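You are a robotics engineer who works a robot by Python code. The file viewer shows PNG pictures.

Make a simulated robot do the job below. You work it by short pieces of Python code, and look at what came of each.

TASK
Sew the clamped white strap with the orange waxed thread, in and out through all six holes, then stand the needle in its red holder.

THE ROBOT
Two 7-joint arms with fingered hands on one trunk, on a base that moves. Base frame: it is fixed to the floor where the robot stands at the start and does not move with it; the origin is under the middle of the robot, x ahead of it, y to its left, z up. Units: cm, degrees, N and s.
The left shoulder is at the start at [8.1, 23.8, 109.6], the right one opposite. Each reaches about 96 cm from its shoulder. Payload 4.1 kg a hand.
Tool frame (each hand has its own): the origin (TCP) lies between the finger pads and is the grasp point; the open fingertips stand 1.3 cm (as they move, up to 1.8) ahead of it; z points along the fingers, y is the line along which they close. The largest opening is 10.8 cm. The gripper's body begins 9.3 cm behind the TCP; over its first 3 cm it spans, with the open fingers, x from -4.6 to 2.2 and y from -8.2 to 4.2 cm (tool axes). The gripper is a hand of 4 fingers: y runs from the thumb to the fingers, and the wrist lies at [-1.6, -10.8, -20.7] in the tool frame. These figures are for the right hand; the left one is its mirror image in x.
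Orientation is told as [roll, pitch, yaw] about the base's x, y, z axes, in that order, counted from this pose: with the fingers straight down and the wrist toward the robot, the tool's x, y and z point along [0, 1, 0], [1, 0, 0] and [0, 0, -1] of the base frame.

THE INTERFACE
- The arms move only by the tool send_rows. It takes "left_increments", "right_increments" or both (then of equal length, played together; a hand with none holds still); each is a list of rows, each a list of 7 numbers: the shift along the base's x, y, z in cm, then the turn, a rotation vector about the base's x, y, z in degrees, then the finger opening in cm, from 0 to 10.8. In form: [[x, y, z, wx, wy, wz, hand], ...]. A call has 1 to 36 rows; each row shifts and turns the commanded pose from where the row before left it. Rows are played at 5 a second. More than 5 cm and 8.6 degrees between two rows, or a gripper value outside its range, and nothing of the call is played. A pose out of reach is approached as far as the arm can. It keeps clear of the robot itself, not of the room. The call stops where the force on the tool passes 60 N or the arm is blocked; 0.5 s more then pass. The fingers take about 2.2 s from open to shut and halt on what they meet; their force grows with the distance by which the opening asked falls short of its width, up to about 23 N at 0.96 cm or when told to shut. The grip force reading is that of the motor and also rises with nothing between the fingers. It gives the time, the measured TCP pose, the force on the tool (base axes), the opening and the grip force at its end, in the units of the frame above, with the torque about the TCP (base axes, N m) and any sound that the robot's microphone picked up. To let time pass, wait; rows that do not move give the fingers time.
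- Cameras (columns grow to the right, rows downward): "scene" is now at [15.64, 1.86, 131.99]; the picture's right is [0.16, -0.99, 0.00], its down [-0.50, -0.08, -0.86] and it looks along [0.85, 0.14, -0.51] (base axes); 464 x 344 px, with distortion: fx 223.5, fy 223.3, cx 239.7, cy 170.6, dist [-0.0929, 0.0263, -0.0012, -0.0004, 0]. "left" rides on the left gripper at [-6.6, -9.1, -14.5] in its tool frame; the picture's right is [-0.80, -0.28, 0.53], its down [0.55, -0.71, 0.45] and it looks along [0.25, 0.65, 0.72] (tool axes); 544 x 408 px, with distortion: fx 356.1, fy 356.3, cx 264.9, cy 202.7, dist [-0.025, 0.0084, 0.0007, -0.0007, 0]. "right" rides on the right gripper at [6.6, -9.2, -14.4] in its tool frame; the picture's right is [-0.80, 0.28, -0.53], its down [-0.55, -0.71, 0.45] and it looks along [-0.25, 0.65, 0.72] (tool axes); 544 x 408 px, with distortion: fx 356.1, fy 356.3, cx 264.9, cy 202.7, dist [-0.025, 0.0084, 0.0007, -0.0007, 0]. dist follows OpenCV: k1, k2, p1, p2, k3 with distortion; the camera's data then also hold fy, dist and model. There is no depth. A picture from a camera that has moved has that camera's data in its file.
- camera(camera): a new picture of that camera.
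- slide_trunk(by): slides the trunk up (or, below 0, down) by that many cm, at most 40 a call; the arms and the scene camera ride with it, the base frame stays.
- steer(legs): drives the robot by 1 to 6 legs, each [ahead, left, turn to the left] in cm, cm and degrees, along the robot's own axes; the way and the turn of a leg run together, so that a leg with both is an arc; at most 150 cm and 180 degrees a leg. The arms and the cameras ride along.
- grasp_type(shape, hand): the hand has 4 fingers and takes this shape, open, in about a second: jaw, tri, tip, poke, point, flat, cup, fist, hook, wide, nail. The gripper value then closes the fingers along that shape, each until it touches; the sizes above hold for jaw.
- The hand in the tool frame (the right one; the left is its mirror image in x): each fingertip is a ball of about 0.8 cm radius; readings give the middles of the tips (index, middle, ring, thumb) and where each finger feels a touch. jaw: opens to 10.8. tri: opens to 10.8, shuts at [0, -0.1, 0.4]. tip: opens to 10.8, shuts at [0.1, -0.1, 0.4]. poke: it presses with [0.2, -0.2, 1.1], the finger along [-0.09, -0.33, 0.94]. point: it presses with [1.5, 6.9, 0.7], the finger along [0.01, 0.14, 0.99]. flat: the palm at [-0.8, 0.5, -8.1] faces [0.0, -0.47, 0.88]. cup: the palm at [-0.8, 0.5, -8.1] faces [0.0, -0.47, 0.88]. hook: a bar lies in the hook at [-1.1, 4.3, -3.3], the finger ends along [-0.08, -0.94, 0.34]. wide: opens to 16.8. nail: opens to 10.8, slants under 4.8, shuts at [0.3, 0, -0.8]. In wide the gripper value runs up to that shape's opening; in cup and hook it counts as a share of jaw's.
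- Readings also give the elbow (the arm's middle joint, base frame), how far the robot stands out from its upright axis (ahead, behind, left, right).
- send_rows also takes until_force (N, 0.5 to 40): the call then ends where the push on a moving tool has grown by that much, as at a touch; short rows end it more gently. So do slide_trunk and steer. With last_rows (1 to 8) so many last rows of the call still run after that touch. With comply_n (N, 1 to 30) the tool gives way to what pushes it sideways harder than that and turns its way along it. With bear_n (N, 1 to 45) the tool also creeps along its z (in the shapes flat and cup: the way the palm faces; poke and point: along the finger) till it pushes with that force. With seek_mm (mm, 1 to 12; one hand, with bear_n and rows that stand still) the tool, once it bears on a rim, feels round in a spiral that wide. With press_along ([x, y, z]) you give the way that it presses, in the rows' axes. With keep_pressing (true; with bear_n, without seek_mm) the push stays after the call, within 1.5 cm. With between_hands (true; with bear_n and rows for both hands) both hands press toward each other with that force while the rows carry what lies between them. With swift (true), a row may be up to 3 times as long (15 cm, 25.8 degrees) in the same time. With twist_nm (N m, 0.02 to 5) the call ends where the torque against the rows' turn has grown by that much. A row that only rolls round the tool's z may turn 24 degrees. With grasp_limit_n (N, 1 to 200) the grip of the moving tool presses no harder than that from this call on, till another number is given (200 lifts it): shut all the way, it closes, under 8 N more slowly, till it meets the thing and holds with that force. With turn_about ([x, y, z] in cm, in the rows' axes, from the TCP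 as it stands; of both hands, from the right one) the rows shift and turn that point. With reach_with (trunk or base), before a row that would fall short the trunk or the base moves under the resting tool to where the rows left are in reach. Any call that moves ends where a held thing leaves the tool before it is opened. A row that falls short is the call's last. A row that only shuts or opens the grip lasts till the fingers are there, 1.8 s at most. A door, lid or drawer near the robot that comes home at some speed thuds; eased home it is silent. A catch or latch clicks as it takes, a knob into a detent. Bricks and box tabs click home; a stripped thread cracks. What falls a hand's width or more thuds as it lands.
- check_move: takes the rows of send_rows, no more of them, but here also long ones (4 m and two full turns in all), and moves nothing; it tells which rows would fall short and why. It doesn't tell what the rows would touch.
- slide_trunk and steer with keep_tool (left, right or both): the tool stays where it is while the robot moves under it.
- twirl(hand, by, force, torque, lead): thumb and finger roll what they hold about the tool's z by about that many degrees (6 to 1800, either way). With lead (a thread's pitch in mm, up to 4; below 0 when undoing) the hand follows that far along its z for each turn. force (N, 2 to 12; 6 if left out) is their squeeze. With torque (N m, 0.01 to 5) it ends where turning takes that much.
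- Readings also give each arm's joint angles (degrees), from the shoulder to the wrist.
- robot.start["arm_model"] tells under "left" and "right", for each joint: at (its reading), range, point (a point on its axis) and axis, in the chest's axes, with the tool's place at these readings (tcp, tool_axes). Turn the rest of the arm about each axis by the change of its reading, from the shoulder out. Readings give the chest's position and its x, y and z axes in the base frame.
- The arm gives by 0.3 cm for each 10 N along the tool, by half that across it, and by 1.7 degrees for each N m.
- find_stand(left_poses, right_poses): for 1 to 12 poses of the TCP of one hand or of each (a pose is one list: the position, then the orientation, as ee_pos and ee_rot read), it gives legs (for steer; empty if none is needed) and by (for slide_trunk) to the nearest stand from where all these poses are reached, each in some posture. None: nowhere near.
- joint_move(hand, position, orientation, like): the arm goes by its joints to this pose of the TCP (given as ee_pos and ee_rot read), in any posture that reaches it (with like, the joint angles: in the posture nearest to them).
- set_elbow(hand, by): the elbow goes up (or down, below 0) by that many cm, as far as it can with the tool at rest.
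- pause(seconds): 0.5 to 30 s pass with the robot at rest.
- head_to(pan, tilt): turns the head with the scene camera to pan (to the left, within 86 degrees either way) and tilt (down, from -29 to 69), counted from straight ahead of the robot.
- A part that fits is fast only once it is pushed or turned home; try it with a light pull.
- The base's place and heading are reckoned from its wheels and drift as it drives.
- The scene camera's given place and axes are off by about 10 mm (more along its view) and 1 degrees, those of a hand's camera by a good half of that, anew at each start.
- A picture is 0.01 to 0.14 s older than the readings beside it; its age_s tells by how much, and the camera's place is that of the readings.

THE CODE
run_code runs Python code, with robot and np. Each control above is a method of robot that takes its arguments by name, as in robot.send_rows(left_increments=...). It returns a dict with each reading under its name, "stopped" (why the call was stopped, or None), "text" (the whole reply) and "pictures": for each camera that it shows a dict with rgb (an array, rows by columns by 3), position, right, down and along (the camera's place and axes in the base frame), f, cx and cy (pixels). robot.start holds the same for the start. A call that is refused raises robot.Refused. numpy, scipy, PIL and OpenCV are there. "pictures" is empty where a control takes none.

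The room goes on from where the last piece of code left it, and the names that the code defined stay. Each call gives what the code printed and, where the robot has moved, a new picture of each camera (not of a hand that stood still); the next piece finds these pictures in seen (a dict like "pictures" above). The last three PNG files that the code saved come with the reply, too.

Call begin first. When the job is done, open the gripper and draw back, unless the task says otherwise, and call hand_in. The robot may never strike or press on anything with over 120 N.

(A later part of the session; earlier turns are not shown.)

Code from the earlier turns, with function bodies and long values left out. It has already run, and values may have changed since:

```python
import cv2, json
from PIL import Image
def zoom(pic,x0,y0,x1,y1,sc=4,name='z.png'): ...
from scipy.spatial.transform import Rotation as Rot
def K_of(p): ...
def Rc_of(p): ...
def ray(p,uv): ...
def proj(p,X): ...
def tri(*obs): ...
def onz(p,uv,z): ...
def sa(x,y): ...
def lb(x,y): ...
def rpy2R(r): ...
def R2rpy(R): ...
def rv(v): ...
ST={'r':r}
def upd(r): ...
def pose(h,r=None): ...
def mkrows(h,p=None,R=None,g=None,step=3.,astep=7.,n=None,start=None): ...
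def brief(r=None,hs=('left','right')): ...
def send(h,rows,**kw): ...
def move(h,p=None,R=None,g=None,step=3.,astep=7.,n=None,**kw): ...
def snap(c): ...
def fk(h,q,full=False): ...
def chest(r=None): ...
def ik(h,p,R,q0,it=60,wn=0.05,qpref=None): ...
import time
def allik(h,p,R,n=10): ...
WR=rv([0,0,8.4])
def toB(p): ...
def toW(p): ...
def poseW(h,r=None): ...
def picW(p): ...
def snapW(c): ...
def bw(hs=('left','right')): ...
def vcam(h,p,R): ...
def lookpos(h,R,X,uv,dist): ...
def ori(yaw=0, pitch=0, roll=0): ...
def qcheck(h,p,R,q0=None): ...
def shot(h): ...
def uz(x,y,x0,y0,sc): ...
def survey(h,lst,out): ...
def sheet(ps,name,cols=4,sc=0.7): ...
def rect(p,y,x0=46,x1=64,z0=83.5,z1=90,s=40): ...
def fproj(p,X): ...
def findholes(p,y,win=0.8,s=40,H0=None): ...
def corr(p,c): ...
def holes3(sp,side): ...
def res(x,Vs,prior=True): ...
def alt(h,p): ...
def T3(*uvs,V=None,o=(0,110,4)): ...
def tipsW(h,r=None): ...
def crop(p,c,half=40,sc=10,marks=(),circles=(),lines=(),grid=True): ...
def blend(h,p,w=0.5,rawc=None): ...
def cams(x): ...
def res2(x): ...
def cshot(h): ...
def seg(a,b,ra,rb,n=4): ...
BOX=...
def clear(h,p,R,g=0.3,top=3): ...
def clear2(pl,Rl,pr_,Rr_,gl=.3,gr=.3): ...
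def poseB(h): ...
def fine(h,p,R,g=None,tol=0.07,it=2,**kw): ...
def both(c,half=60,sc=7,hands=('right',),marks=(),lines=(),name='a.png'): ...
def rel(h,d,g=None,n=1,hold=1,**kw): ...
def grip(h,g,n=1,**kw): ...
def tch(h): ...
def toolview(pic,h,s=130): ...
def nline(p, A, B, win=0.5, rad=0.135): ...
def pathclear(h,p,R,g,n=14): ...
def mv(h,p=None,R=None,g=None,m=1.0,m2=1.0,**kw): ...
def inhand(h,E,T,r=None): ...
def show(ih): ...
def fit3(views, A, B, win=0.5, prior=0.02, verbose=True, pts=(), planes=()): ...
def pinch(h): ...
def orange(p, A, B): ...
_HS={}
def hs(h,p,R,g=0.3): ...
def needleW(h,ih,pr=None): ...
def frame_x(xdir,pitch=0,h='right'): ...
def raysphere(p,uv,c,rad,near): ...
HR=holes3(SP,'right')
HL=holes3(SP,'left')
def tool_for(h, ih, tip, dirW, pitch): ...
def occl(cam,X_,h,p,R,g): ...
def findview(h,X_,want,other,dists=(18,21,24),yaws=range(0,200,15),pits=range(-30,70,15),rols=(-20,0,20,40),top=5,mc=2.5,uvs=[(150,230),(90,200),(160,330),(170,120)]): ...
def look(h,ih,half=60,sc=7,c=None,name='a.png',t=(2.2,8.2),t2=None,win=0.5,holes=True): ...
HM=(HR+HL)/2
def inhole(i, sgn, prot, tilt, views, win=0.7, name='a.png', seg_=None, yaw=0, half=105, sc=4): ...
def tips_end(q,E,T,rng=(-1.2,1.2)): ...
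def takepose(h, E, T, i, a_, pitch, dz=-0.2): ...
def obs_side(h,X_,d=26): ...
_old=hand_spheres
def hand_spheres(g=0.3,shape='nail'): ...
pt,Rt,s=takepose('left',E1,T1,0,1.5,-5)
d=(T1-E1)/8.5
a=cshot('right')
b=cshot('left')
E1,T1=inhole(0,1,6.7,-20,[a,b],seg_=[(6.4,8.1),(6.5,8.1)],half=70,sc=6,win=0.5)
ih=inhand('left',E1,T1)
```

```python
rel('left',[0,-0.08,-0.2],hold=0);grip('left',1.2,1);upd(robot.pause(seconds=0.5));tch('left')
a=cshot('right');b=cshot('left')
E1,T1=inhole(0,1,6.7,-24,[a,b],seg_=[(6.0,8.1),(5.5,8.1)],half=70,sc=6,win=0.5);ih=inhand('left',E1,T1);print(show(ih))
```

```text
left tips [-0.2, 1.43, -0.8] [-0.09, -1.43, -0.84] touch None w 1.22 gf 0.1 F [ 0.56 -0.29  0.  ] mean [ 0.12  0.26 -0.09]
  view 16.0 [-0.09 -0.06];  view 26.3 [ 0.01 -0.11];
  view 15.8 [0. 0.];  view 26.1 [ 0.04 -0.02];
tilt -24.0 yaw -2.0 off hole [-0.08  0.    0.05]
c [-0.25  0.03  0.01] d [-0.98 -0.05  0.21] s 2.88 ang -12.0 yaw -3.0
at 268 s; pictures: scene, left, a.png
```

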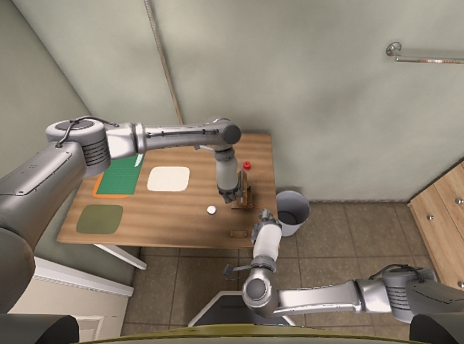

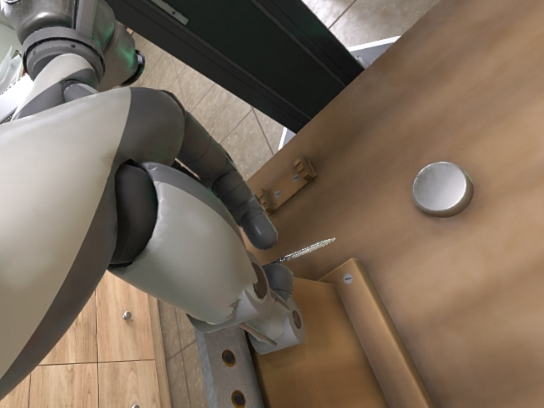

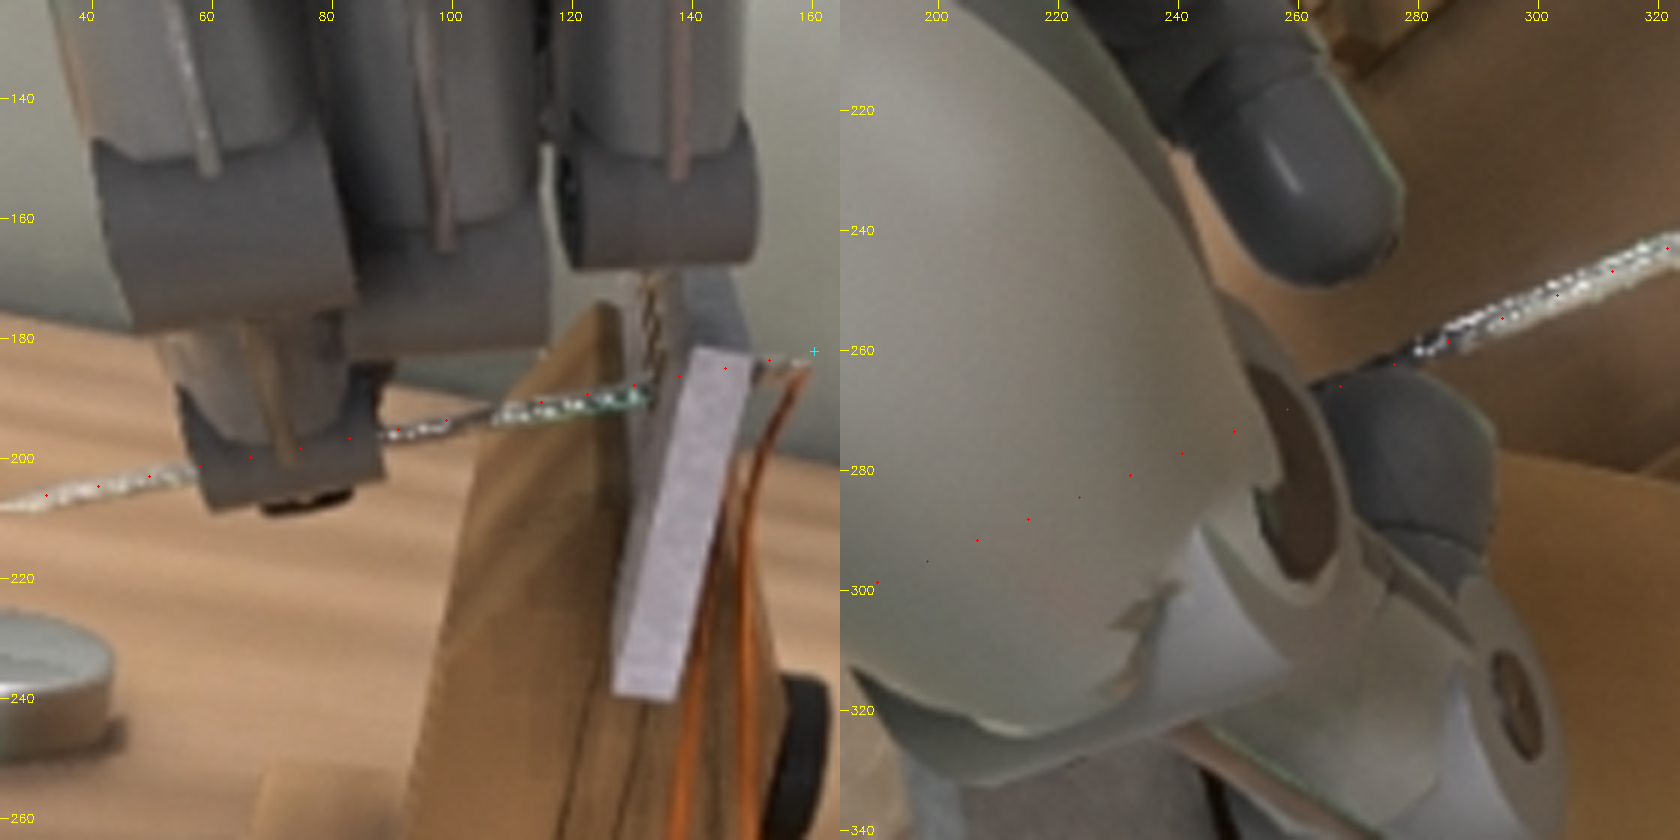

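```python
pt,Rt,s=takepose('left',E1,T1,0,1.45,-5,dz=-0.1);print(s,clear('left',pt,Rt,1.2))
mv('left',pt,Rt,step=0.6,m=0.1,until_force=3);print(fine('left',pt,Rt,it=1,until_force=3));tch('left')
a=cshot('right');b=cshot('left')
E1,T1=inhole(0,1,6.7,-24,[a,b],seg_=[(4.5,8.1),(4.5,8.1)],half=70,sc=6,win=0.4);ih=inhand('left',E1,T1);print(show(ih))
if -0.4<ih['c'][2]<-0.1 and abs(ih['c'][1])<0.25:
    grip('left',0,3,grasp_limit_n=8);tch('left')
    rel('left',[0,0.08,0.25],hold=2);tch('left')
    a=cshot('right');b=cshot('left')
    E1,T1=inhole(0,1,6.7,-19,[a,b],seg_=[(4.5,8.1),(4.5,8.1)],half=70,sc=6,win=0.5,name='b.png');ih=inhand('left',E1,T1);print(show(ih))
```

```text
5.105251464443635 [(0.47, 'strap'), (0.79, 'clampT'), (1.89, 'clamp')]
[-0.08  0.01 -0.04]
left tips [-0.2, 1.43, -0.8] [-0.09, -1.43, -0.84] touch None w 1.22 gf 0.1 F [-0.59  0.09  0.1 ] mean None
  view 21.2 [-0.05 -0.11];  view 29.0 [-0.06 -0.21];
  view 21.3 [0. 0.];  view 29.1 [0.01 0.  ];
tilt -23.7 yaw -2.7 off hole [-0.03  0.    0.01]
c [-0.27  0.02 -0.09] d [-0.98 -0.04  0.19] s 5.13 ang -10.7 yaw -2.1
at 270 s; pictures: scene, left, a.png
```

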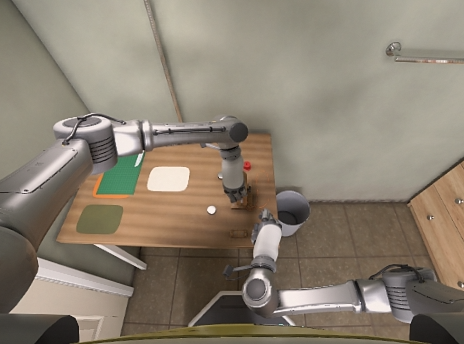

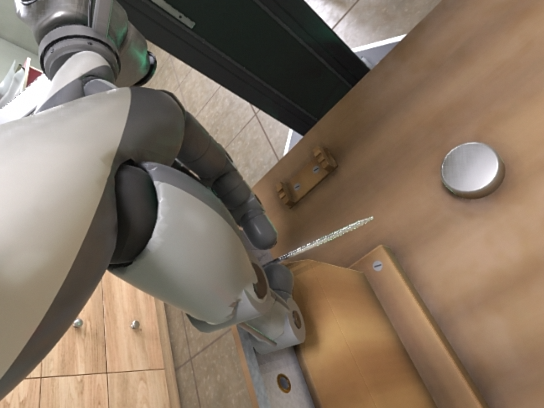

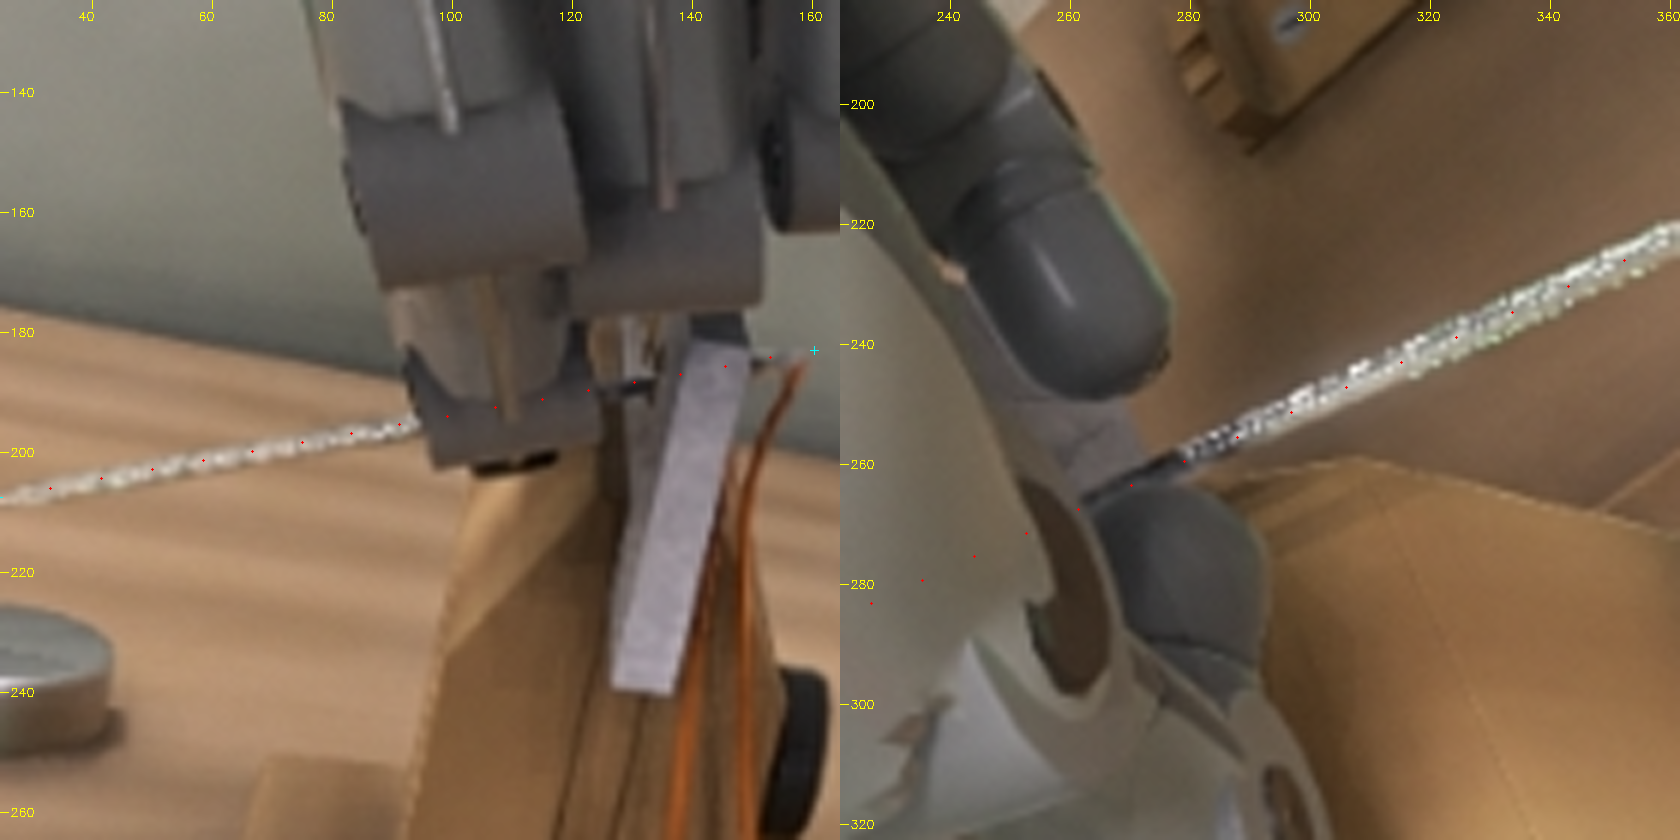

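```python
rel('left',0.12*Rt[:,2],hold=1)
grip('left',0,3,grasp_limit_n=8);tch('left')
rel('left',[0,0.08,0.25],hold=2);tch('left')
a=cshot('right');b=cshot('left')
E1,T1=inhole(0,1,6.7,-19,[a,b],seg_=[(4.5,8.1),(4.5,8.1)],half=70,sc=6,win=0.5,name='b.png');ih=inhand('left',E1,T1);print(show(ih))
```

```text
left tips [-0.4, 0.6, -0.75] [-0.33, -0.62, -0.83] touch [[-0.28, 0.12, -0.35], None, None, [-0.06, 0.0, -0.23]] w 0.02 gf 5.2 F [0.94 0.87 1.1 ] mean [0.21 0.05 0.34]
left tips [-0.4, 0.6, -0.75] [-0.33, -0.62, -0.83] touch [[-0.08, 0.03, -0.22], None, None, [0.15, 0.05, -0.19]] w 0.02 gf 3.5 F [ 0.58 -0.89 -0.4 ] mean [ 0.45  0.15 -1.27]
  view 21.4 [0.06 0.1 ];  view 29.1 [ 0.05 -0.2 ];
  view 21.5 [0.01 0.  ];  view 29.1 [ 0.05 -0.02];
tilt -20.6 yaw -2.6 off hole [-0.16  0.    0.04]
c [-0.28  0.08 -0.12] d [-0.99 -0.04  0.13] s 5.15 ang -7.6 yaw -2.4
at 273 s; pictures: scene, left, b.png
```

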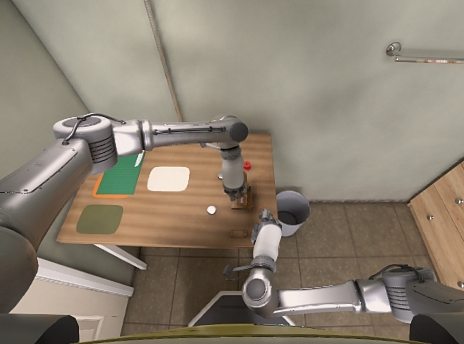

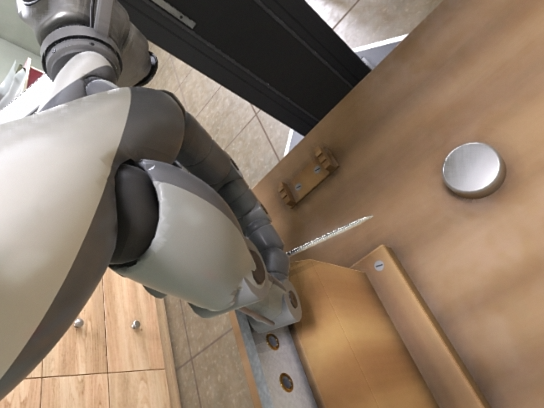

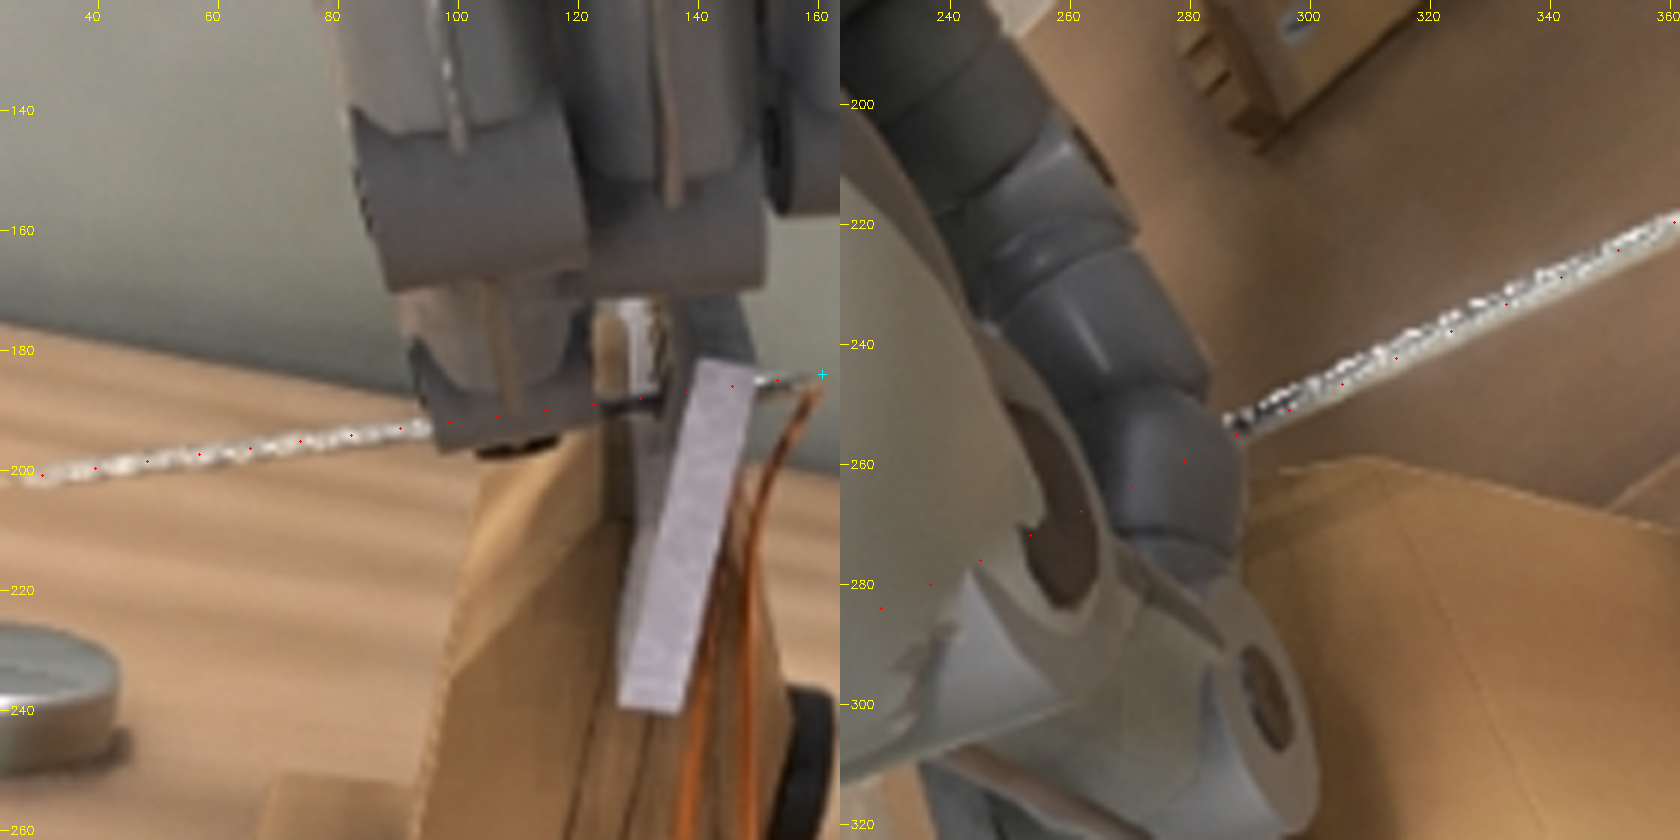

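```python
d=(T1-E1)/8.5
rel('left',d*3.0,n=8,hold=1,until_force=3);tch('left')
grip('left',0,4,grasp_limit_n=12);tch('left')
IH=ih;IH2,E1,T1,a,b=look('left',IH,half=105,sc=4,c=HL[0]+[0,3,-1],t=(4.5,8.1),t2=(4.8,7.0),holes=False)
```

```text
left tips [-0.4, 0.6, -0.75] [-0.33, -0.62, -0.83] touch [[-0.21, 0.09, -0.25], None, None, [-0.32, 0.04, -0.15]] w 0.02 gf 3.7 F [0.63 0.82 0.2 ] mean None
left tips [-0.33, 0.63, -0.75] [-0.33, -0.62, -0.83] touch [[-0.05, 0.1, -0.16], None, None, [-0.2, -0.04, -0.05]] w 0.02 gf 5.5 F [-0.08  0.11 -0.3 ] mean [ 0.03 -0.2  -0.21]
  view 29.1 [-0.04 -0.16];  view 15.3 [0.08 0.16];
  view 29.0 [0. 0.];  view 15.3 [ 0.01 -0.01];
c [-0.28  0.09 -0.1 ] d [-0.98 -0.06  0.17] s 5.14 ang -10.0 yaw -3.2 tip [51.64  9.15 83.62] dir [ 0.08  0.92 -0.39]
at 276 s; pictures: scene, left, a.png
```

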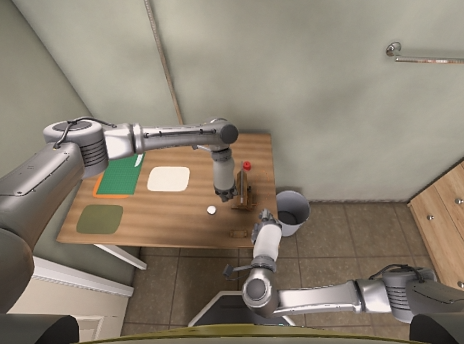

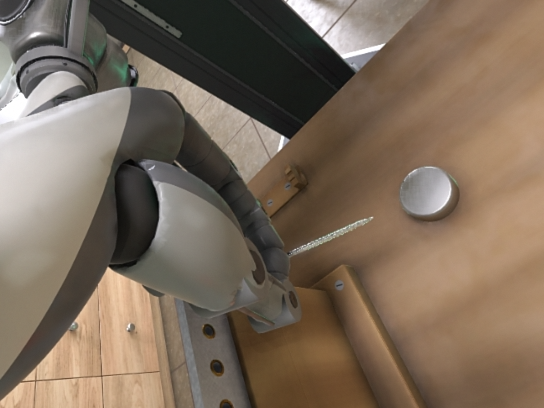

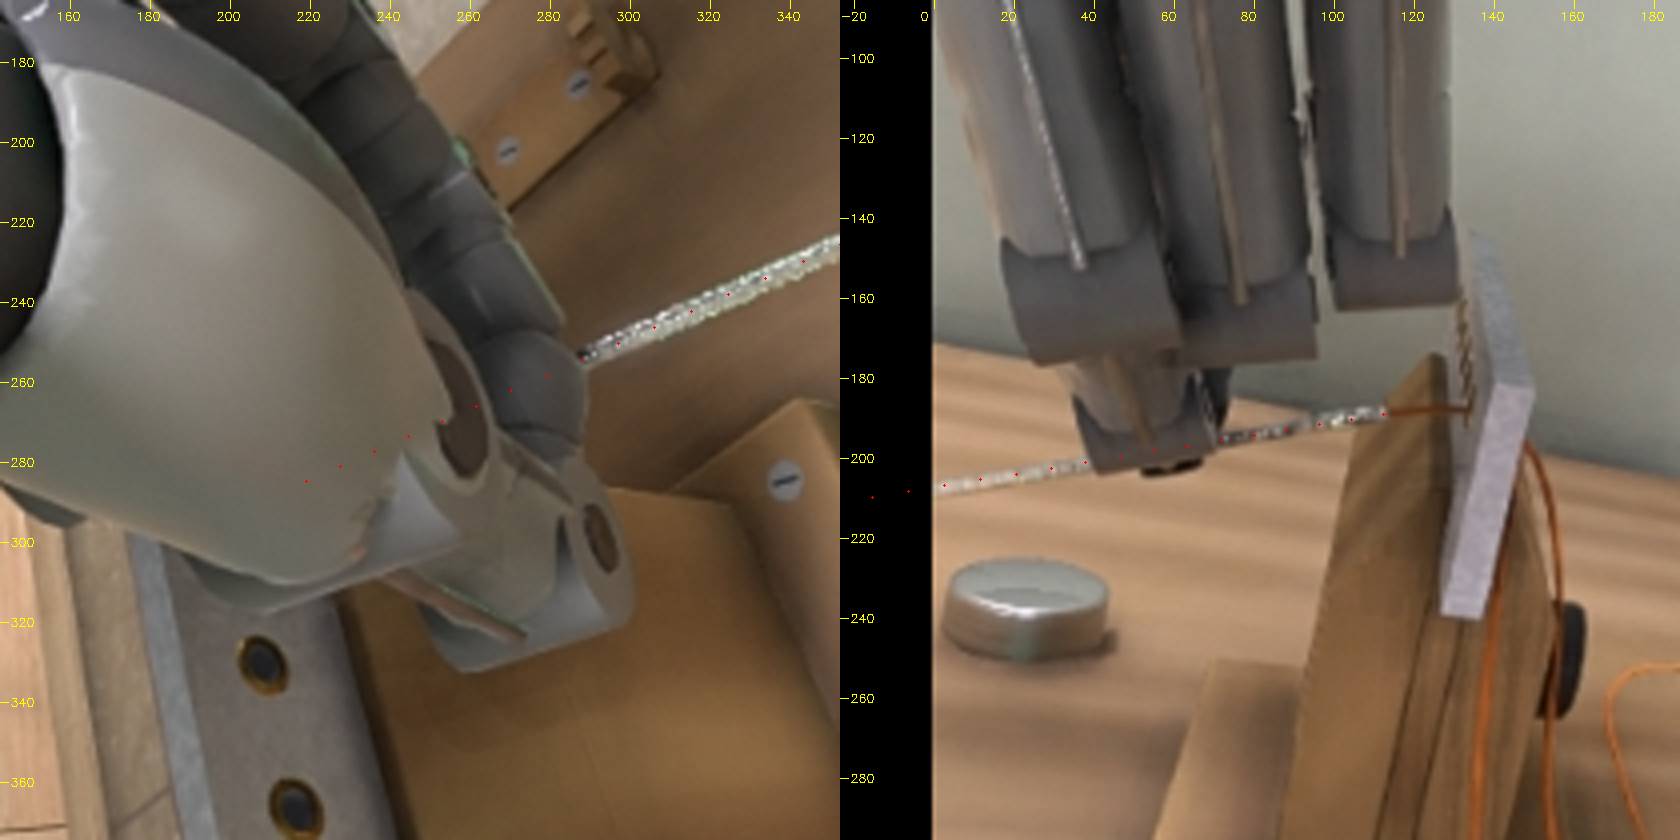

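```python
IH=IH2;grip('left',0,4,grasp_limit_n=18);tch('left')
BOX['wall']=([-100,66,0],[200,80,250]);BOX['pole']=([84,26,76],[90,36,160]);BOX['trunk']=([-15,-16,0],[16,16,125]);BOX['chest']=([-15,-30,118],[20,30,170])
def needle_frame(h,ih,u,az):
    # tool orientation with the needle along u; az turns the hand about the needle (0: hand above, >0 toward the robot side)
    u=np.array(u,float)/np.linalg.norm(u);p,R=tool_for(h,ih,np.zeros(3),u,0);return rv(u*az*(-1 if u[1]>0 else 1))@R
def simpath(h,way,q0=None,n=10):
    c,Rc=chest();q=np.array(ST['r'][h+'_joint angles'] if q0 is None else q0);p0,R0_=poseW(h);mm=99;ee=0;ey=0;cl=(99,'')
    for p1,R1 in way:
        w=Rot.from_matrix(R1@R0_.T).as_rotvec(degrees=True)
        for t in np.linspace(0,1,n+1)[1:]:
            p=p0+(p1-p0)*t;R=rv(w*t)@R0_
            q,e,m,pts=ik(h,Rc.T@(toB(p)-c),Rc.T@WR@R,q,it=14,wn=0.03);mm=min(mm,m);ee=max(ee,e);ey=max(ey,abs(toW(Rc@pts[3]+c)[1]))
            if np.linalg.norm(p-HM[2])>14: cl=min(cl,clear(h,p,R,0.3,1)[0])
        p0,R0_=p1,R1
    return round(mm),round(ee,2),round(ey),cl,q.round()
out=[]
for ux in (-0.7,-0.5,-0.3,0,0.3):
  for uy in (0.6,0.72):
    if ux*ux+uy*uy>0.995: continue
    u=np.array([ux,uy,np.sqrt(1-ux*ux-uy*uy)])
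    for az in (-60,-30,0,30,60,90):
        R=needle_frame('left',IH,u,az);p=HL[0]+72*u
        s=simpath('left',[(HL[0]+[0,22,6],needle_frame('left',IH,[0,1,0.1],10)),(p,R)],n=7)
        if s[1]<0.5: out.append((s[0],ux,uy,az,p.round(),s))
out.sort(key=lambda a:-a[0])
for o in out[:14]: print(o[1:])
```

```text
left tips [-0.33, 0.63, -0.75] [-0.28, -0.51, -0.85] touch [[-0.08, 0.11, -0.18], None, None, [-0.21, -0.03, -0.05]] w 0.02 gf 7.9 F [ 0.47  1.14 -0.3 ] mean [ 0.15  0.09 -0.12]
(0.3, 0.72, 60, array([ 73.,  52., 132.]), (25, np.float64(0.0), 57, (0.13, 'lamp'), array([  90.,   87.,  -96.,  110.,   49.,  -68., -145.])))
(0.3, 0.6, 60, array([ 73.,  43., 141.]), (21, np.float64(0.0), 54, (-5.54, 'lamp'), array([ 103.,   83., -100.,  116.,   47.,  -78., -144.])))
(0.3, 0.72, 30, array([ 73.,  52., 132.]), (17, np.float64(0.0), 49, (-2.26, 'lamp'), array([ 103.,   70., -107.,   94.,   71.,  -94., -150.])))
(0.3, 0.72, 90, array([ 73.,  52., 132.]), (16, np.float64(0.0), 60, (6.2, 'lamp'), array([  69.,   96.,  -88.,  107.,   13.,  -28., -122.])))
(0.3, 0.6, 30, array([ 73.,  43., 141.]), (12, np.float64(0.0), 44, (-6.0, 'lamp'), array([ 115.,   64., -113.,  100.,   72., -100., -145.])))
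(0.3, 0.6, 90, array([ 73.,  43., 141.]), (12, np.float64(0.0), 59, (-1.68, 'lamp'), array([  83.,   95.,  -91.,  116.,   19.,  -41., -133.])))
(-0.7, 0.6, -60, array([  1.,  43., 115.]), (9, np.float64(0.0), 61, (2.19, 'wall'), array([  35.,  109.,  -96.,  123.,  155., -102., -119.])))
(0.3, 0.72, 0, array([ 73.,  52., 132.]), (3, np.float64(0.0), 42, (1.38, 'pole'), array([ 103.,   47., -119.,   60.,   88., -111., -163.])))
(0, 0.6, 30, array([ 51.,  43., 145.]), (0, np.float64(0.12), 45, (-3.41, 'lamp'), array([ 142.,   67., -132.,  125.,  103., -115., -111.])))
(0, 0.72, 0, array([ 51.,  52., 137.]), (0, np.float64(0.29), 46, (-3.7, 'lamp'), array([ 130.,   62., -142.,  100.,  116., -115., -127.])))
(0, 0.72, 60, array([ 51.,  52., 137.]), (0, np.float64(0.45), 59, (8.02, 'lamp'), array([ 103.,  103., -101.,  144.,   55., -104., -122.])))
(0.3, 0.6, 0, array([ 73.,  43., 141.]), (0, np.float64(0.0), 41, (3.65, 'lamp'), array([ 115.,   42., -126.,   68.,   91., -115., -156.])))
at 277 s; pictures: scene
```

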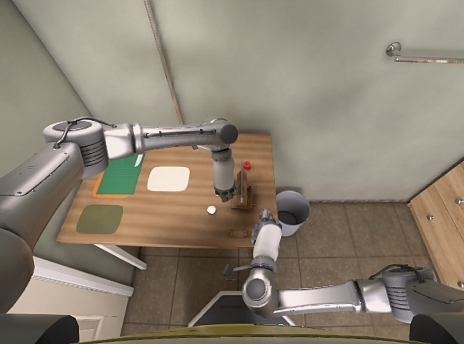

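```python
def pullsearch(h,ih,hole,Ln,dirs,azs,top=10,q0=None):
    sg=1 if h=='left' else -1;out=[]
    for ux,uz_ in dirs:
        uy=np.sqrt(max(0,1-ux*ux-uz_*uz_));u=np.array([ux,sg*uy,uz_])
        for az in azs:
            R=needle_frame(h,ih,u,az);p=hole+Ln*u
            if clear(h,p,R,0.3,1)[0][0]<2 or (p+6*u)[1]>64: continue
            s=simpath(h,[(hole+[0,sg*18,3],needle_frame(h,ih,[0,sg,0.05],10)),(p,R)],n=7,q0=q0)
            if s[1]<0.5 and s[3][0]>2: out.append((s[0],ux,uz_,az,p.round(),s))
    out.sort(key=lambda a:-a[0])
    for o in out[:top]: print(o[1:])
    return out
t0=time.time()
o=pullsearch('left',IH,HL[0],71,[(ux,uz_) for ux in (-0.8,-0.7,-0.6) for uz_ in (-0.1,0.05,0.2,0.35)]+[(0.3,0.55),(0.35,0.5),(0.15,0.6),(0.4,0.45),(-0.45,0.45)],(-60,-30,0,30,60,90,120),16);print(time.time()-t0)
```

```text
(0.3, 0.55, 60, array([ 72.,  55., 126.]), (27, np.float64(0.0), 57, (4.71, 'lamp'), array([  82.,   88.,  -94.,  107.,   50.,  -61., -144.])))
(0.35, 0.5, 60, array([ 76.,  56., 123.]), (22, np.float64(0.0), 56, (5.65, 'wall'), array([  79.,   83.,  -93.,   97.,   54.,  -53., -150.])))
(0.3, 0.55, 30, array([ 72.,  55., 126.]), (20, np.float64(0.0), 50, (2.15, 'lamp'), array([  95.,   72., -103.,   90.,   71.,  -89., -152.])))
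(-0.8, -0.1, -30, array([-6., 42., 80.]), (18, np.float64(0.0), 61, (4.17, 'wall'), array([   0.,   79.,  -81.,  102.,  128.,  -58., -150.])))
(0.3, 0.55, 90, array([ 72.,  55., 126.]), (18, np.float64(0.0), 60, (3.73, 'wall'), array([  58.,   95.,  -84.,  101.,    6.,  -22., -111.])))
(-0.8, 0.2, -60, array([ -6.,  40., 102.]), (17, np.float64(0.0), 62, (3.68, 'wall'), array([  10.,   92.,  -87.,  113.,  147.,  -88., -138.])))
(0.15, 0.6, 60, array([ 62.,  56., 130.]), (14, np.float64(0.0), 59, (3.65, 'lamp'), array([  86.,   99.,  -96.,  126.,   47.,  -77., -133.])))
(0.4, 0.45, 60, array([ 80.,  57., 119.]), (14, np.float64(0.0), 55, (5.02, 'wall'), array([  77.,   78.,  -93.,   86.,   61.,  -47., -158.])))
(-0.7, -0.1, 0, array([ 1., 50., 80.]), (13, np.float64(0.0), 62, (2.53, 'wall'), array([  11.,   91.,  -96.,  118.,   97.,  -29., -126.])))
(0.35, 0.5, 30, array([ 76.,  56., 123.]), (12, np.float64(0.0), 49, (5.73, 'lamp'), array([  91.,   67., -101.,   80.,   72.,  -83., -160.])))
(-0.8, -0.1, -60, array([-6., 42., 80.]), (11, np.float64(0.0), 58, (2.14, 'wall'), array([   0.,   61.,  -74.,   71.,  133., -100., -161.])))
(-0.8, 0.05, -30, array([-6., 43., 91.]), (11, np.float64(0.0), 62, (4.88, 'wall'), array([  10.,   94.,  -91.,  120.,  127.,  -57., -138.])))
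(-0.6, -0.1, 30, array([ 9., 56., 80.]), (11, np.float64(0.0), 62, (2.22, 'wall'), array([ -7.,  94., -88., 115.,   6., -17., -53.])))
(-0.6, -0.1, 120, array([ 9., 56., 80.]), (10, np.float64(0.0), 56, (5.36, 'trunk'), array([ -16.,   50.,  -91.,   68.,  -54., -105.,   10.])))
(-0.8, 0.35, -60, array([ -6.,  35., 112.]), (8, np.float64(0.0), 62, (2.3, 'chest'), array([  16.,  105.,  -91.,  132.,  154.,  -82., -127.])))
(-0.6, -0.1, 60, array([ 9., 56., 80.]), (8, np.float64(0.0), 62, (6.49, 'chest'), array([-14.,  85., -90., 108., -45., -47.,  -6.])))
8.924583196640015
at 277 s; pictures: none, as the robot has not moved
```

```python
def obs_loop(h,d=29):
    sg=1 if h=='right' else -1;R=ori(45*sg,25,5*sg);u=(120,215) if sg>0 else (409.8,215)
    return lookpos(h,R,[54.5,-1.5*sg-0.3,83.5],u,d),R
po,Ro=obs_loop('right');print(po);mv('right',[42,-14,92],ori(10,30,15));mv('right',po,Ro)
def pinchpose(ih,X_,R): return np.array(X_)-R@ih['c'],R
R1=needle_frame('left',IH,[0,1,0.0],10);mv('left',*pinchpose(IH,HL[0]+[0,14,1],R1),step=1.5,m=0.5,until_force=2.5);tch('left')
UL=np.array([0.35,0.79,0.5]);UL/=np.linalg.norm(UL)
u1=np.array([0.15,0.95,0.27]);mv('left',*pinchpose(IH,HL[0]+35*u1,needle_frame('left',IH,u1,30)),step=1.5,until_force=2.5);tch('left');bw()
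```

```text
[ 54.5  -14.21  90.88]
Traceback (most recent call last):
  File "code68", line 5, in <module>
    po,Ro=obs_loop('right');print(po);mv('right',[42,-14,92],ori(10,30,15));mv('right',po,Ro)
                                      ~~^^^^^^^^^^^^^^^^^^^^^^^^^^^^^^^^^^^
  File "code34", line 15, in mv
    e,c=pathclear(h,p,R,max(G[h],g or 0));assert e[0]>=m and c>=m2,('clearance',e,c)
                                                 ^^^^^^^^^^^^^^^^^
AssertionError: ('clearance', (-2.83, 'trunk'), 9.23)
at 277 s; pictures: none, as the robot has not moved
```

```python
BOX['trunk']=([-15,-16,0],[9,16,125])
mv('right',[44,-14,92],ori(10,30,15));mv('right',po,Ro)
def pinchpose(ih,X_,R): return np.array(X_)-R@ih['c'],R
R1=needle_frame('left',IH,[0,1,0.0],10);mv('left',*pinchpose(IH,HL[0]+[0,14,1],R1),step=1.5,m=0.5,until_force=2.5);tch('left')
UL=np.array([0.35,0.79,0.5]);UL/=np.linalg.norm(UL)
u1=np.array([0.15,0.95,0.27]);mv('left',*pinchpose(IH,HL[0]+35*u1,needle_frame('left',IH,u1,30)),step=1.5,until_force=2.5);tch('left');bw()
```

```text
left tips [-0.33, 0.63, -0.75] [-0.28, -0.51, -0.85] touch [[-0.19, 0.15, -0.2], None, None, [-0.22, -0.09, -0.11]] w 0.02 gf 8.2 F [-0.25  0.34 -0.5 ] mean None
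left tips [-0.33, 0.63, -0.75] [-0.28, -0.51, -0.85] touch [[-0.14, 0.19, -0.17], None, None, [-0.2, 0.01, -0.12]] w 0.02 gf 8.2 F [ 0.08 -0.11 -1.1 ] mean None
t 294.3 stopped: None
  left [56.33 33.09 96.62] [-26.2  30.2 165.4] F [ 0.08 -0.11 -1.1 ] w 0.02 gf 8.2 q [70.7, 58.4, -98.0, 116.1, 69.9, -84.3, -102.5] el [ 38.09  48.6  134.22]
  right [ 54.59 -14.11  90.69] [  5.7 -25.2  42.7] F [ 0.69 -0.1   0.  ] w 1.35 gf 0.1 q [45.9, 60.6, -89.3, 96.0, -86.2, -13.2, 159.3] el [ 30.03 -53.03 124.19]
  >> ["left joints allow a turn about the tool's z of: [120.0, -220.0]"]
at 294 s; pictures: scene, right, left
```

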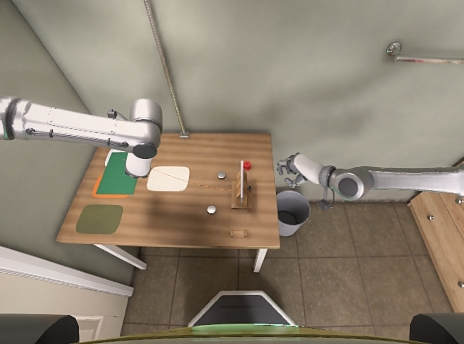

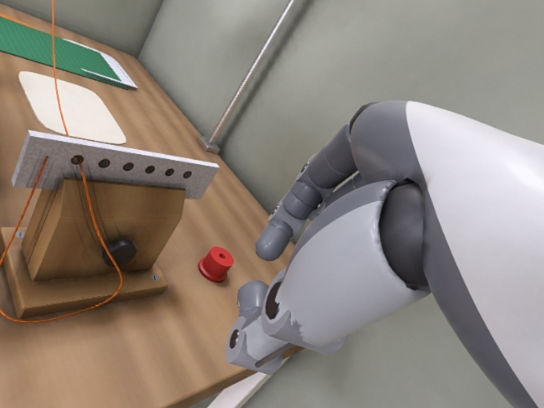

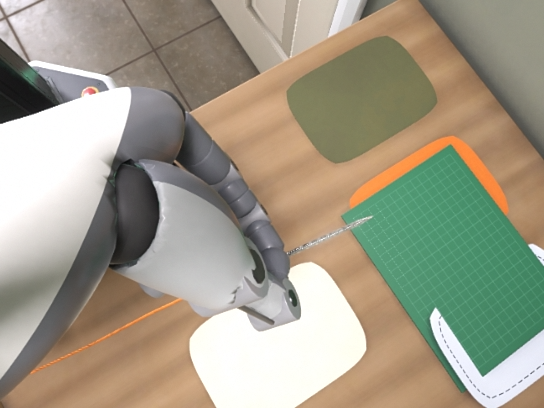

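```python
RU=needle_frame('left',IH,UL,55)
mv('left',*pinchpose(IH,HL[0]+55*UL,RU),step=1.5,until_force=2.0);tch('left');bw(['left'])
a=cshot('right');zoom(a,0,80,260,340,3,'a.png')
```

```text
left tips [-0.39, 0.62, -0.79] [-0.28, -0.51, -0.85] touch [[-0.16, 0.25, -0.08], None, None, [-0.13, 0.01, -0.1]] w 0.02 gf 8.1 F [ 0.49 -0.07  0.5 ] mean None
t 305.1 stopped: None
  left [ 70.83  43.37 114.85] [-53.   47.5 123.7] F [ 0.49 -0.07  0.5 ] w 0.02 gf 8.1 q [77.5, 76.8, -98.0, 115.2, 43.2, -70.0, -126.6] el [ 30.5   55.11 142.32]
  >> ["left joints allow a turn about the tool's z of: [110.0, -360.0]"]
at 305 s; pictures: scene, left, a.png
```

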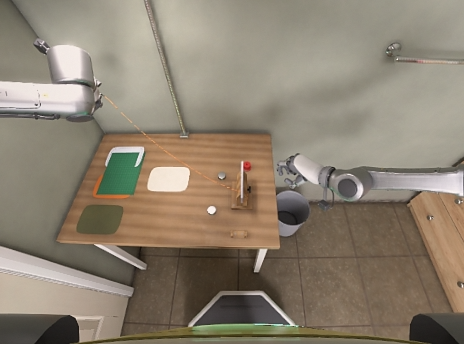

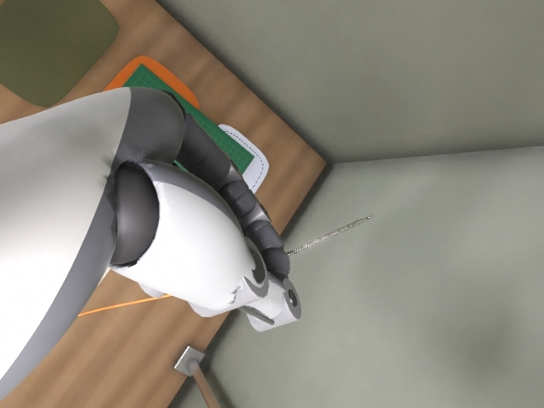

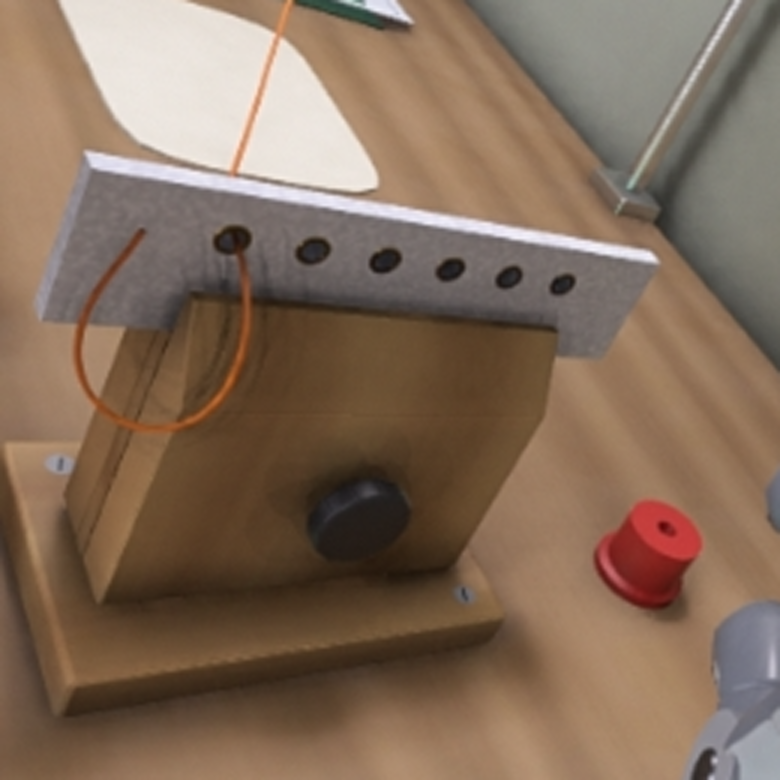

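```python
def meanF(h,sec=0.8):
    r=upd(robot.pause(seconds=sec));return np.array(r[h+'_mean force'])@WR
mv('left',*pinchpose(IH,HL[0]+62*UL,RU),step=1.0,until_force=1.5);print(meanF('left')@UL)
ims=[]
def stitchview(o,i,half=45,sc=5):
    a=cshot(o);return crop(a,fproj(a,(HR if o=='right' else HL)[i]+[-0.9,0,-0.5])[0],half,sc,grid=False)
ims.append(stitchview('right',0))
for k in range(3):
    r=rel('left',UL*1.0,n=3,hold=0,until_force=1.5);f=meanF('left')@UL;print(k,f,np.linalg.norm(pinch('left')-HL[0]));ims.append(stitchview('right',0))
    if r['stopped'] or f<-0.8: break
sheet(ims,'a.png',4,1);tch('left');bw(['left'])
```

```text
-0.16292806849110808
0 0.30973823691237407 62.88501689698412
1 0.14202415679686647 63.918999267736204
2 -0.10651024037028924 64.78034769250154
left tips [-0.39, 0.62, -0.79] [-0.28, -0.51, -0.85] touch [[-0.12, 0.2, -0.23], None, None, [-0.18, 0.08, -0.1]] w 0.02 gf 8.4 F [ 0.58 -0.19 -0.5 ] mean [-0.12 -0.11  0.05]
t 316.0 stopped: None
  left [ 73.81  51.1  119.76] [-53.   47.6 123.6] F [ 0.58 -0.19 -0.5 ] w 0.02 gf 8.4 q [80.4, 81.4, -96.0, 105.9, 51.2, -63.3, -140.7] el [ 27.9   55.87 144.58]
at 316 s; pictures: scene, left, a.png
```

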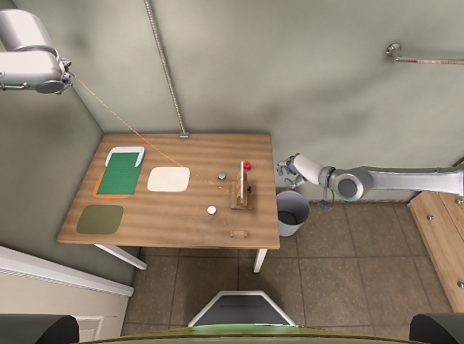

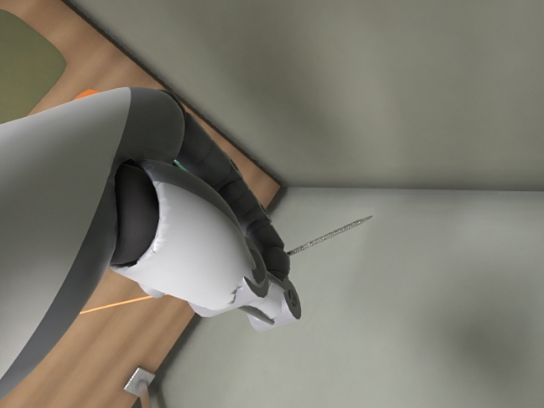

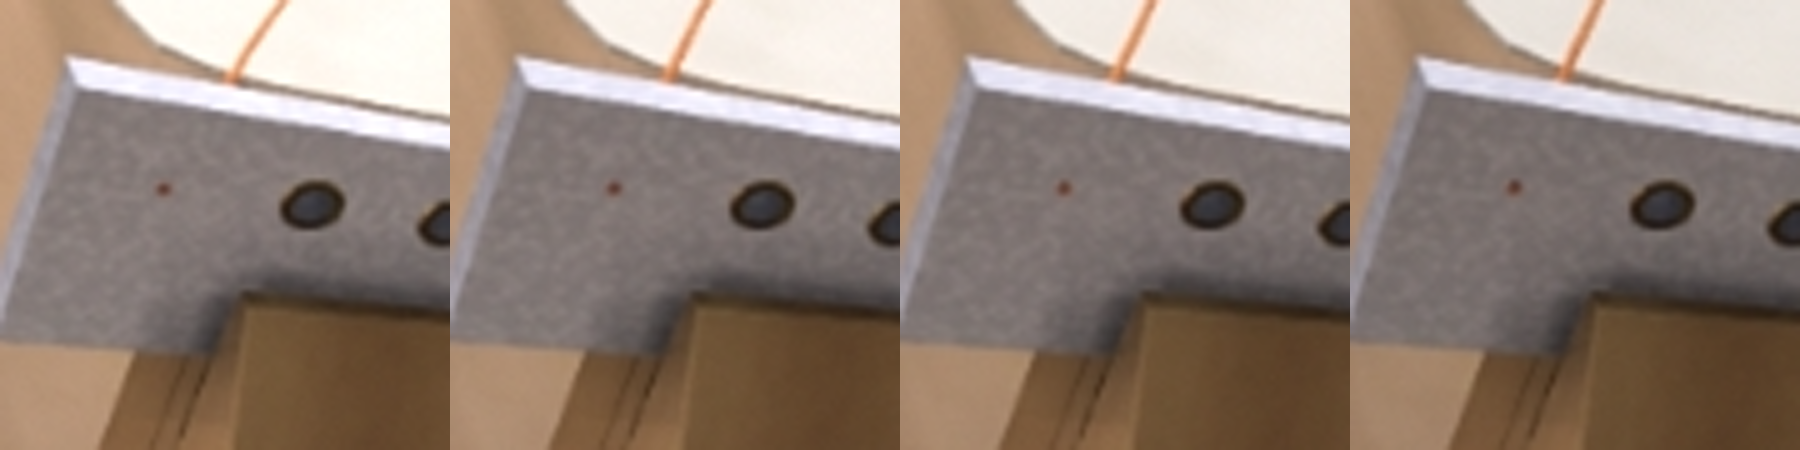

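```python
fv=findview('right',HL[0]+[-0.9,0,0],[-0.75,0.5,0.45],[poseW('left')],dists=(16,19,22),yaws=range(-75,60,15),pits=range(-10,70,10),rols=(-20,0,20,40,60))
```

```text
(-30, 20, -20, (170, 120), 16, 1, 5.04, 44.47, array([45.17, -7.01, 86.78])) [  1.  -3. -53.  89. -60. -96.  68.] 19
(-15, 30, -20, (150, 230), 16, 5, 3.22, 46.5, array([50.24, -5.66, 89.83])) [  9.   8. -62.  93. -57. -88.  67.] 27
(-30, 40, -20, (90, 200), 16, 4, 5.45, 47.13, array([47.68, -7.56, 91.12])) [ -1.  -1. -53.  87. -79. -86.  72.] 22
(-45, 30, 20, (150, 230), 16, 4, 2.53, 47.36, array([47.17, -5.09, 85.7 ])) [ -4.  -3. -51.  82. -74. -84. 118.] 20
(-30, 30, 0, (150, 230), 16, 5, 3.1, 47.68, array([48.5 , -5.9 , 87.79])) [  1.   3. -55.  90. -65. -85.  89.] 26
at 316 s; pictures: none, as the robot has not moved
```

```python
R=ori(-20,30,-15);p=lookpos('right',R,HL[0]+[-0.9,0,0],(140,220),18);print(p,vcam('right',p,R)['position'])
mv('right',[47,-13,92],ori(10,25,0));mv('right',p,R,step=2);bw(['right'])
a=cshot('right');Image.fromarray(crop(a,fproj(a,HL[0]+[0,0.5,0])[0],60,8,marks=[HL[0]-[1.8,0,0]])).save('a.png')
```

```text
[47.87 -5.52 90.37] [36.51  7.54 96.37]
t 319.8 stopped: None
  right [47.86 -5.57 90.23] [-17.2 -29.2 -11.7] F [-0.03  0.51  0.5 ] w 1.35 gf 0.0 q [31.2, 17.5, -89.8, 100.6, -31.1, -115.3, 95.1] el [ 27.66 -30.59 104.47]
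  >> ["right joints allow a turn about the tool's z of: [50.0, -330.0]"]
at 320 s; pictures: scene, right, a.png
```

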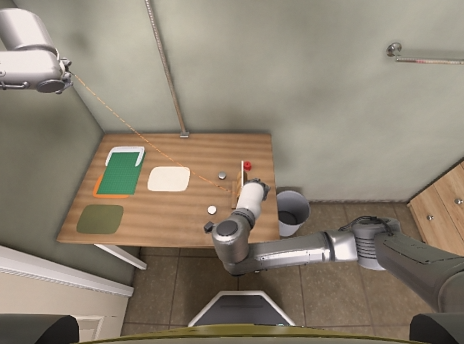

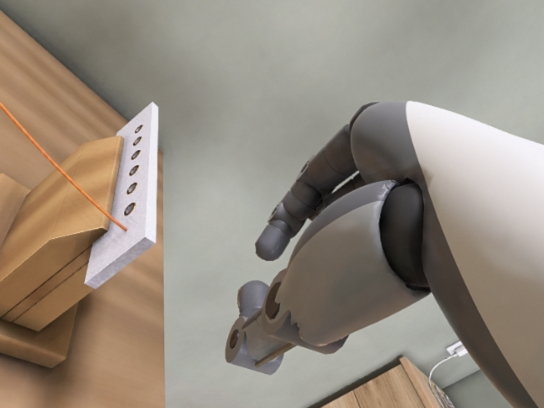

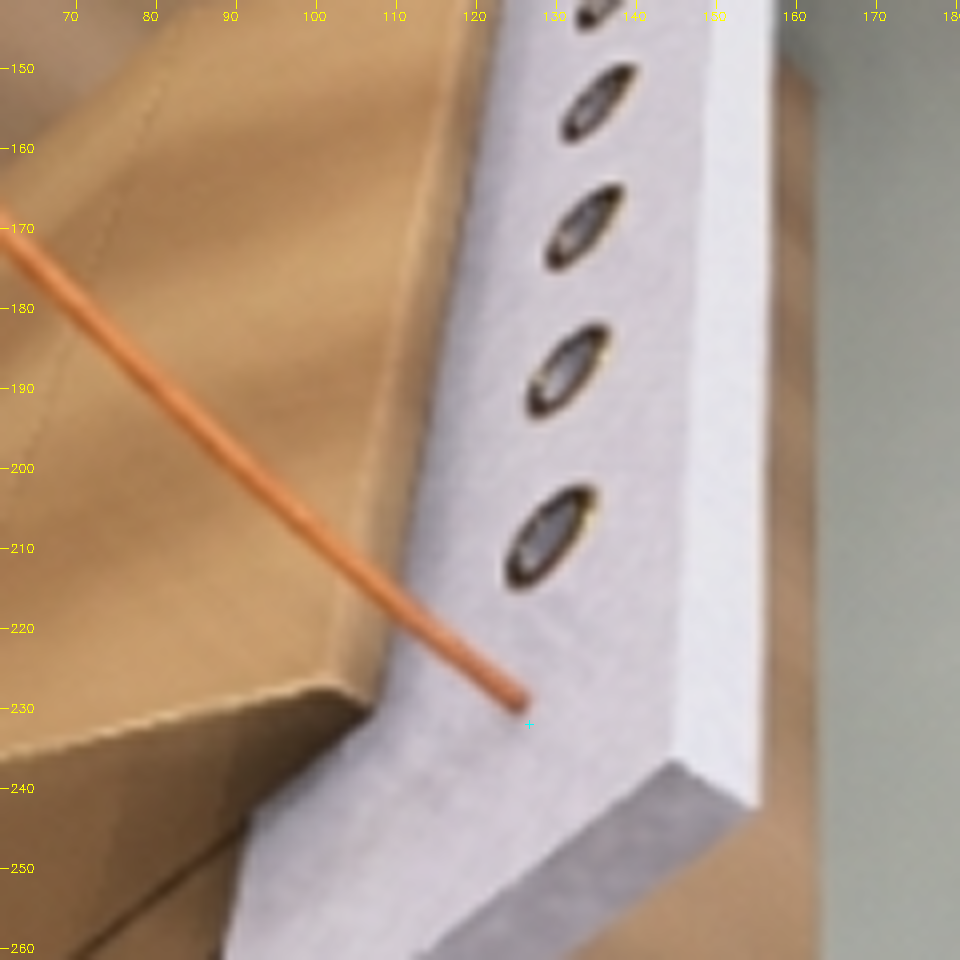

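```python
ims=[];ims2=[]
for k in range(5):
    f=meanF('left',1.2)@UL;print(k,round(f,2),np.linalg.norm(pinch('left')-HL[0]).round(2))
    s_=snapW('scene');ims.append(cv2.resize(s_['rgb'][50:220,50:270],None,fx=2,fy=2,interpolation=cv2.INTER_CUBIC));ims2.append(cshot('right')['rgb'][60:300,0:220])
    if f<-0.7 or k==4: break
    r=rel('left',UL*0.7,n=3,hold=0,until_force=1.5)
sheet(ims,'a.png',3,1);sheet(ims2,'b.png',5,1.5);tch('left')
```

```text
0 -0.04 64.81
1 0.17 65.6
2 -0.1 66.33
3 -0.23 66.82
4 -0.03 67.69
left tips [-0.39, 0.62, -0.79] [-0.28, -0.51, -0.85] touch [[-0.19, 0.23, -0.18], None, None, [-0.17, -0.06, -0.09]] w 0.02 gf 7.8 F [-0.15  1.03  0.4 ] mean [ 0.02 -0.05  0.  ]
at 331 s; pictures: scene, left, a.png, b.png
```

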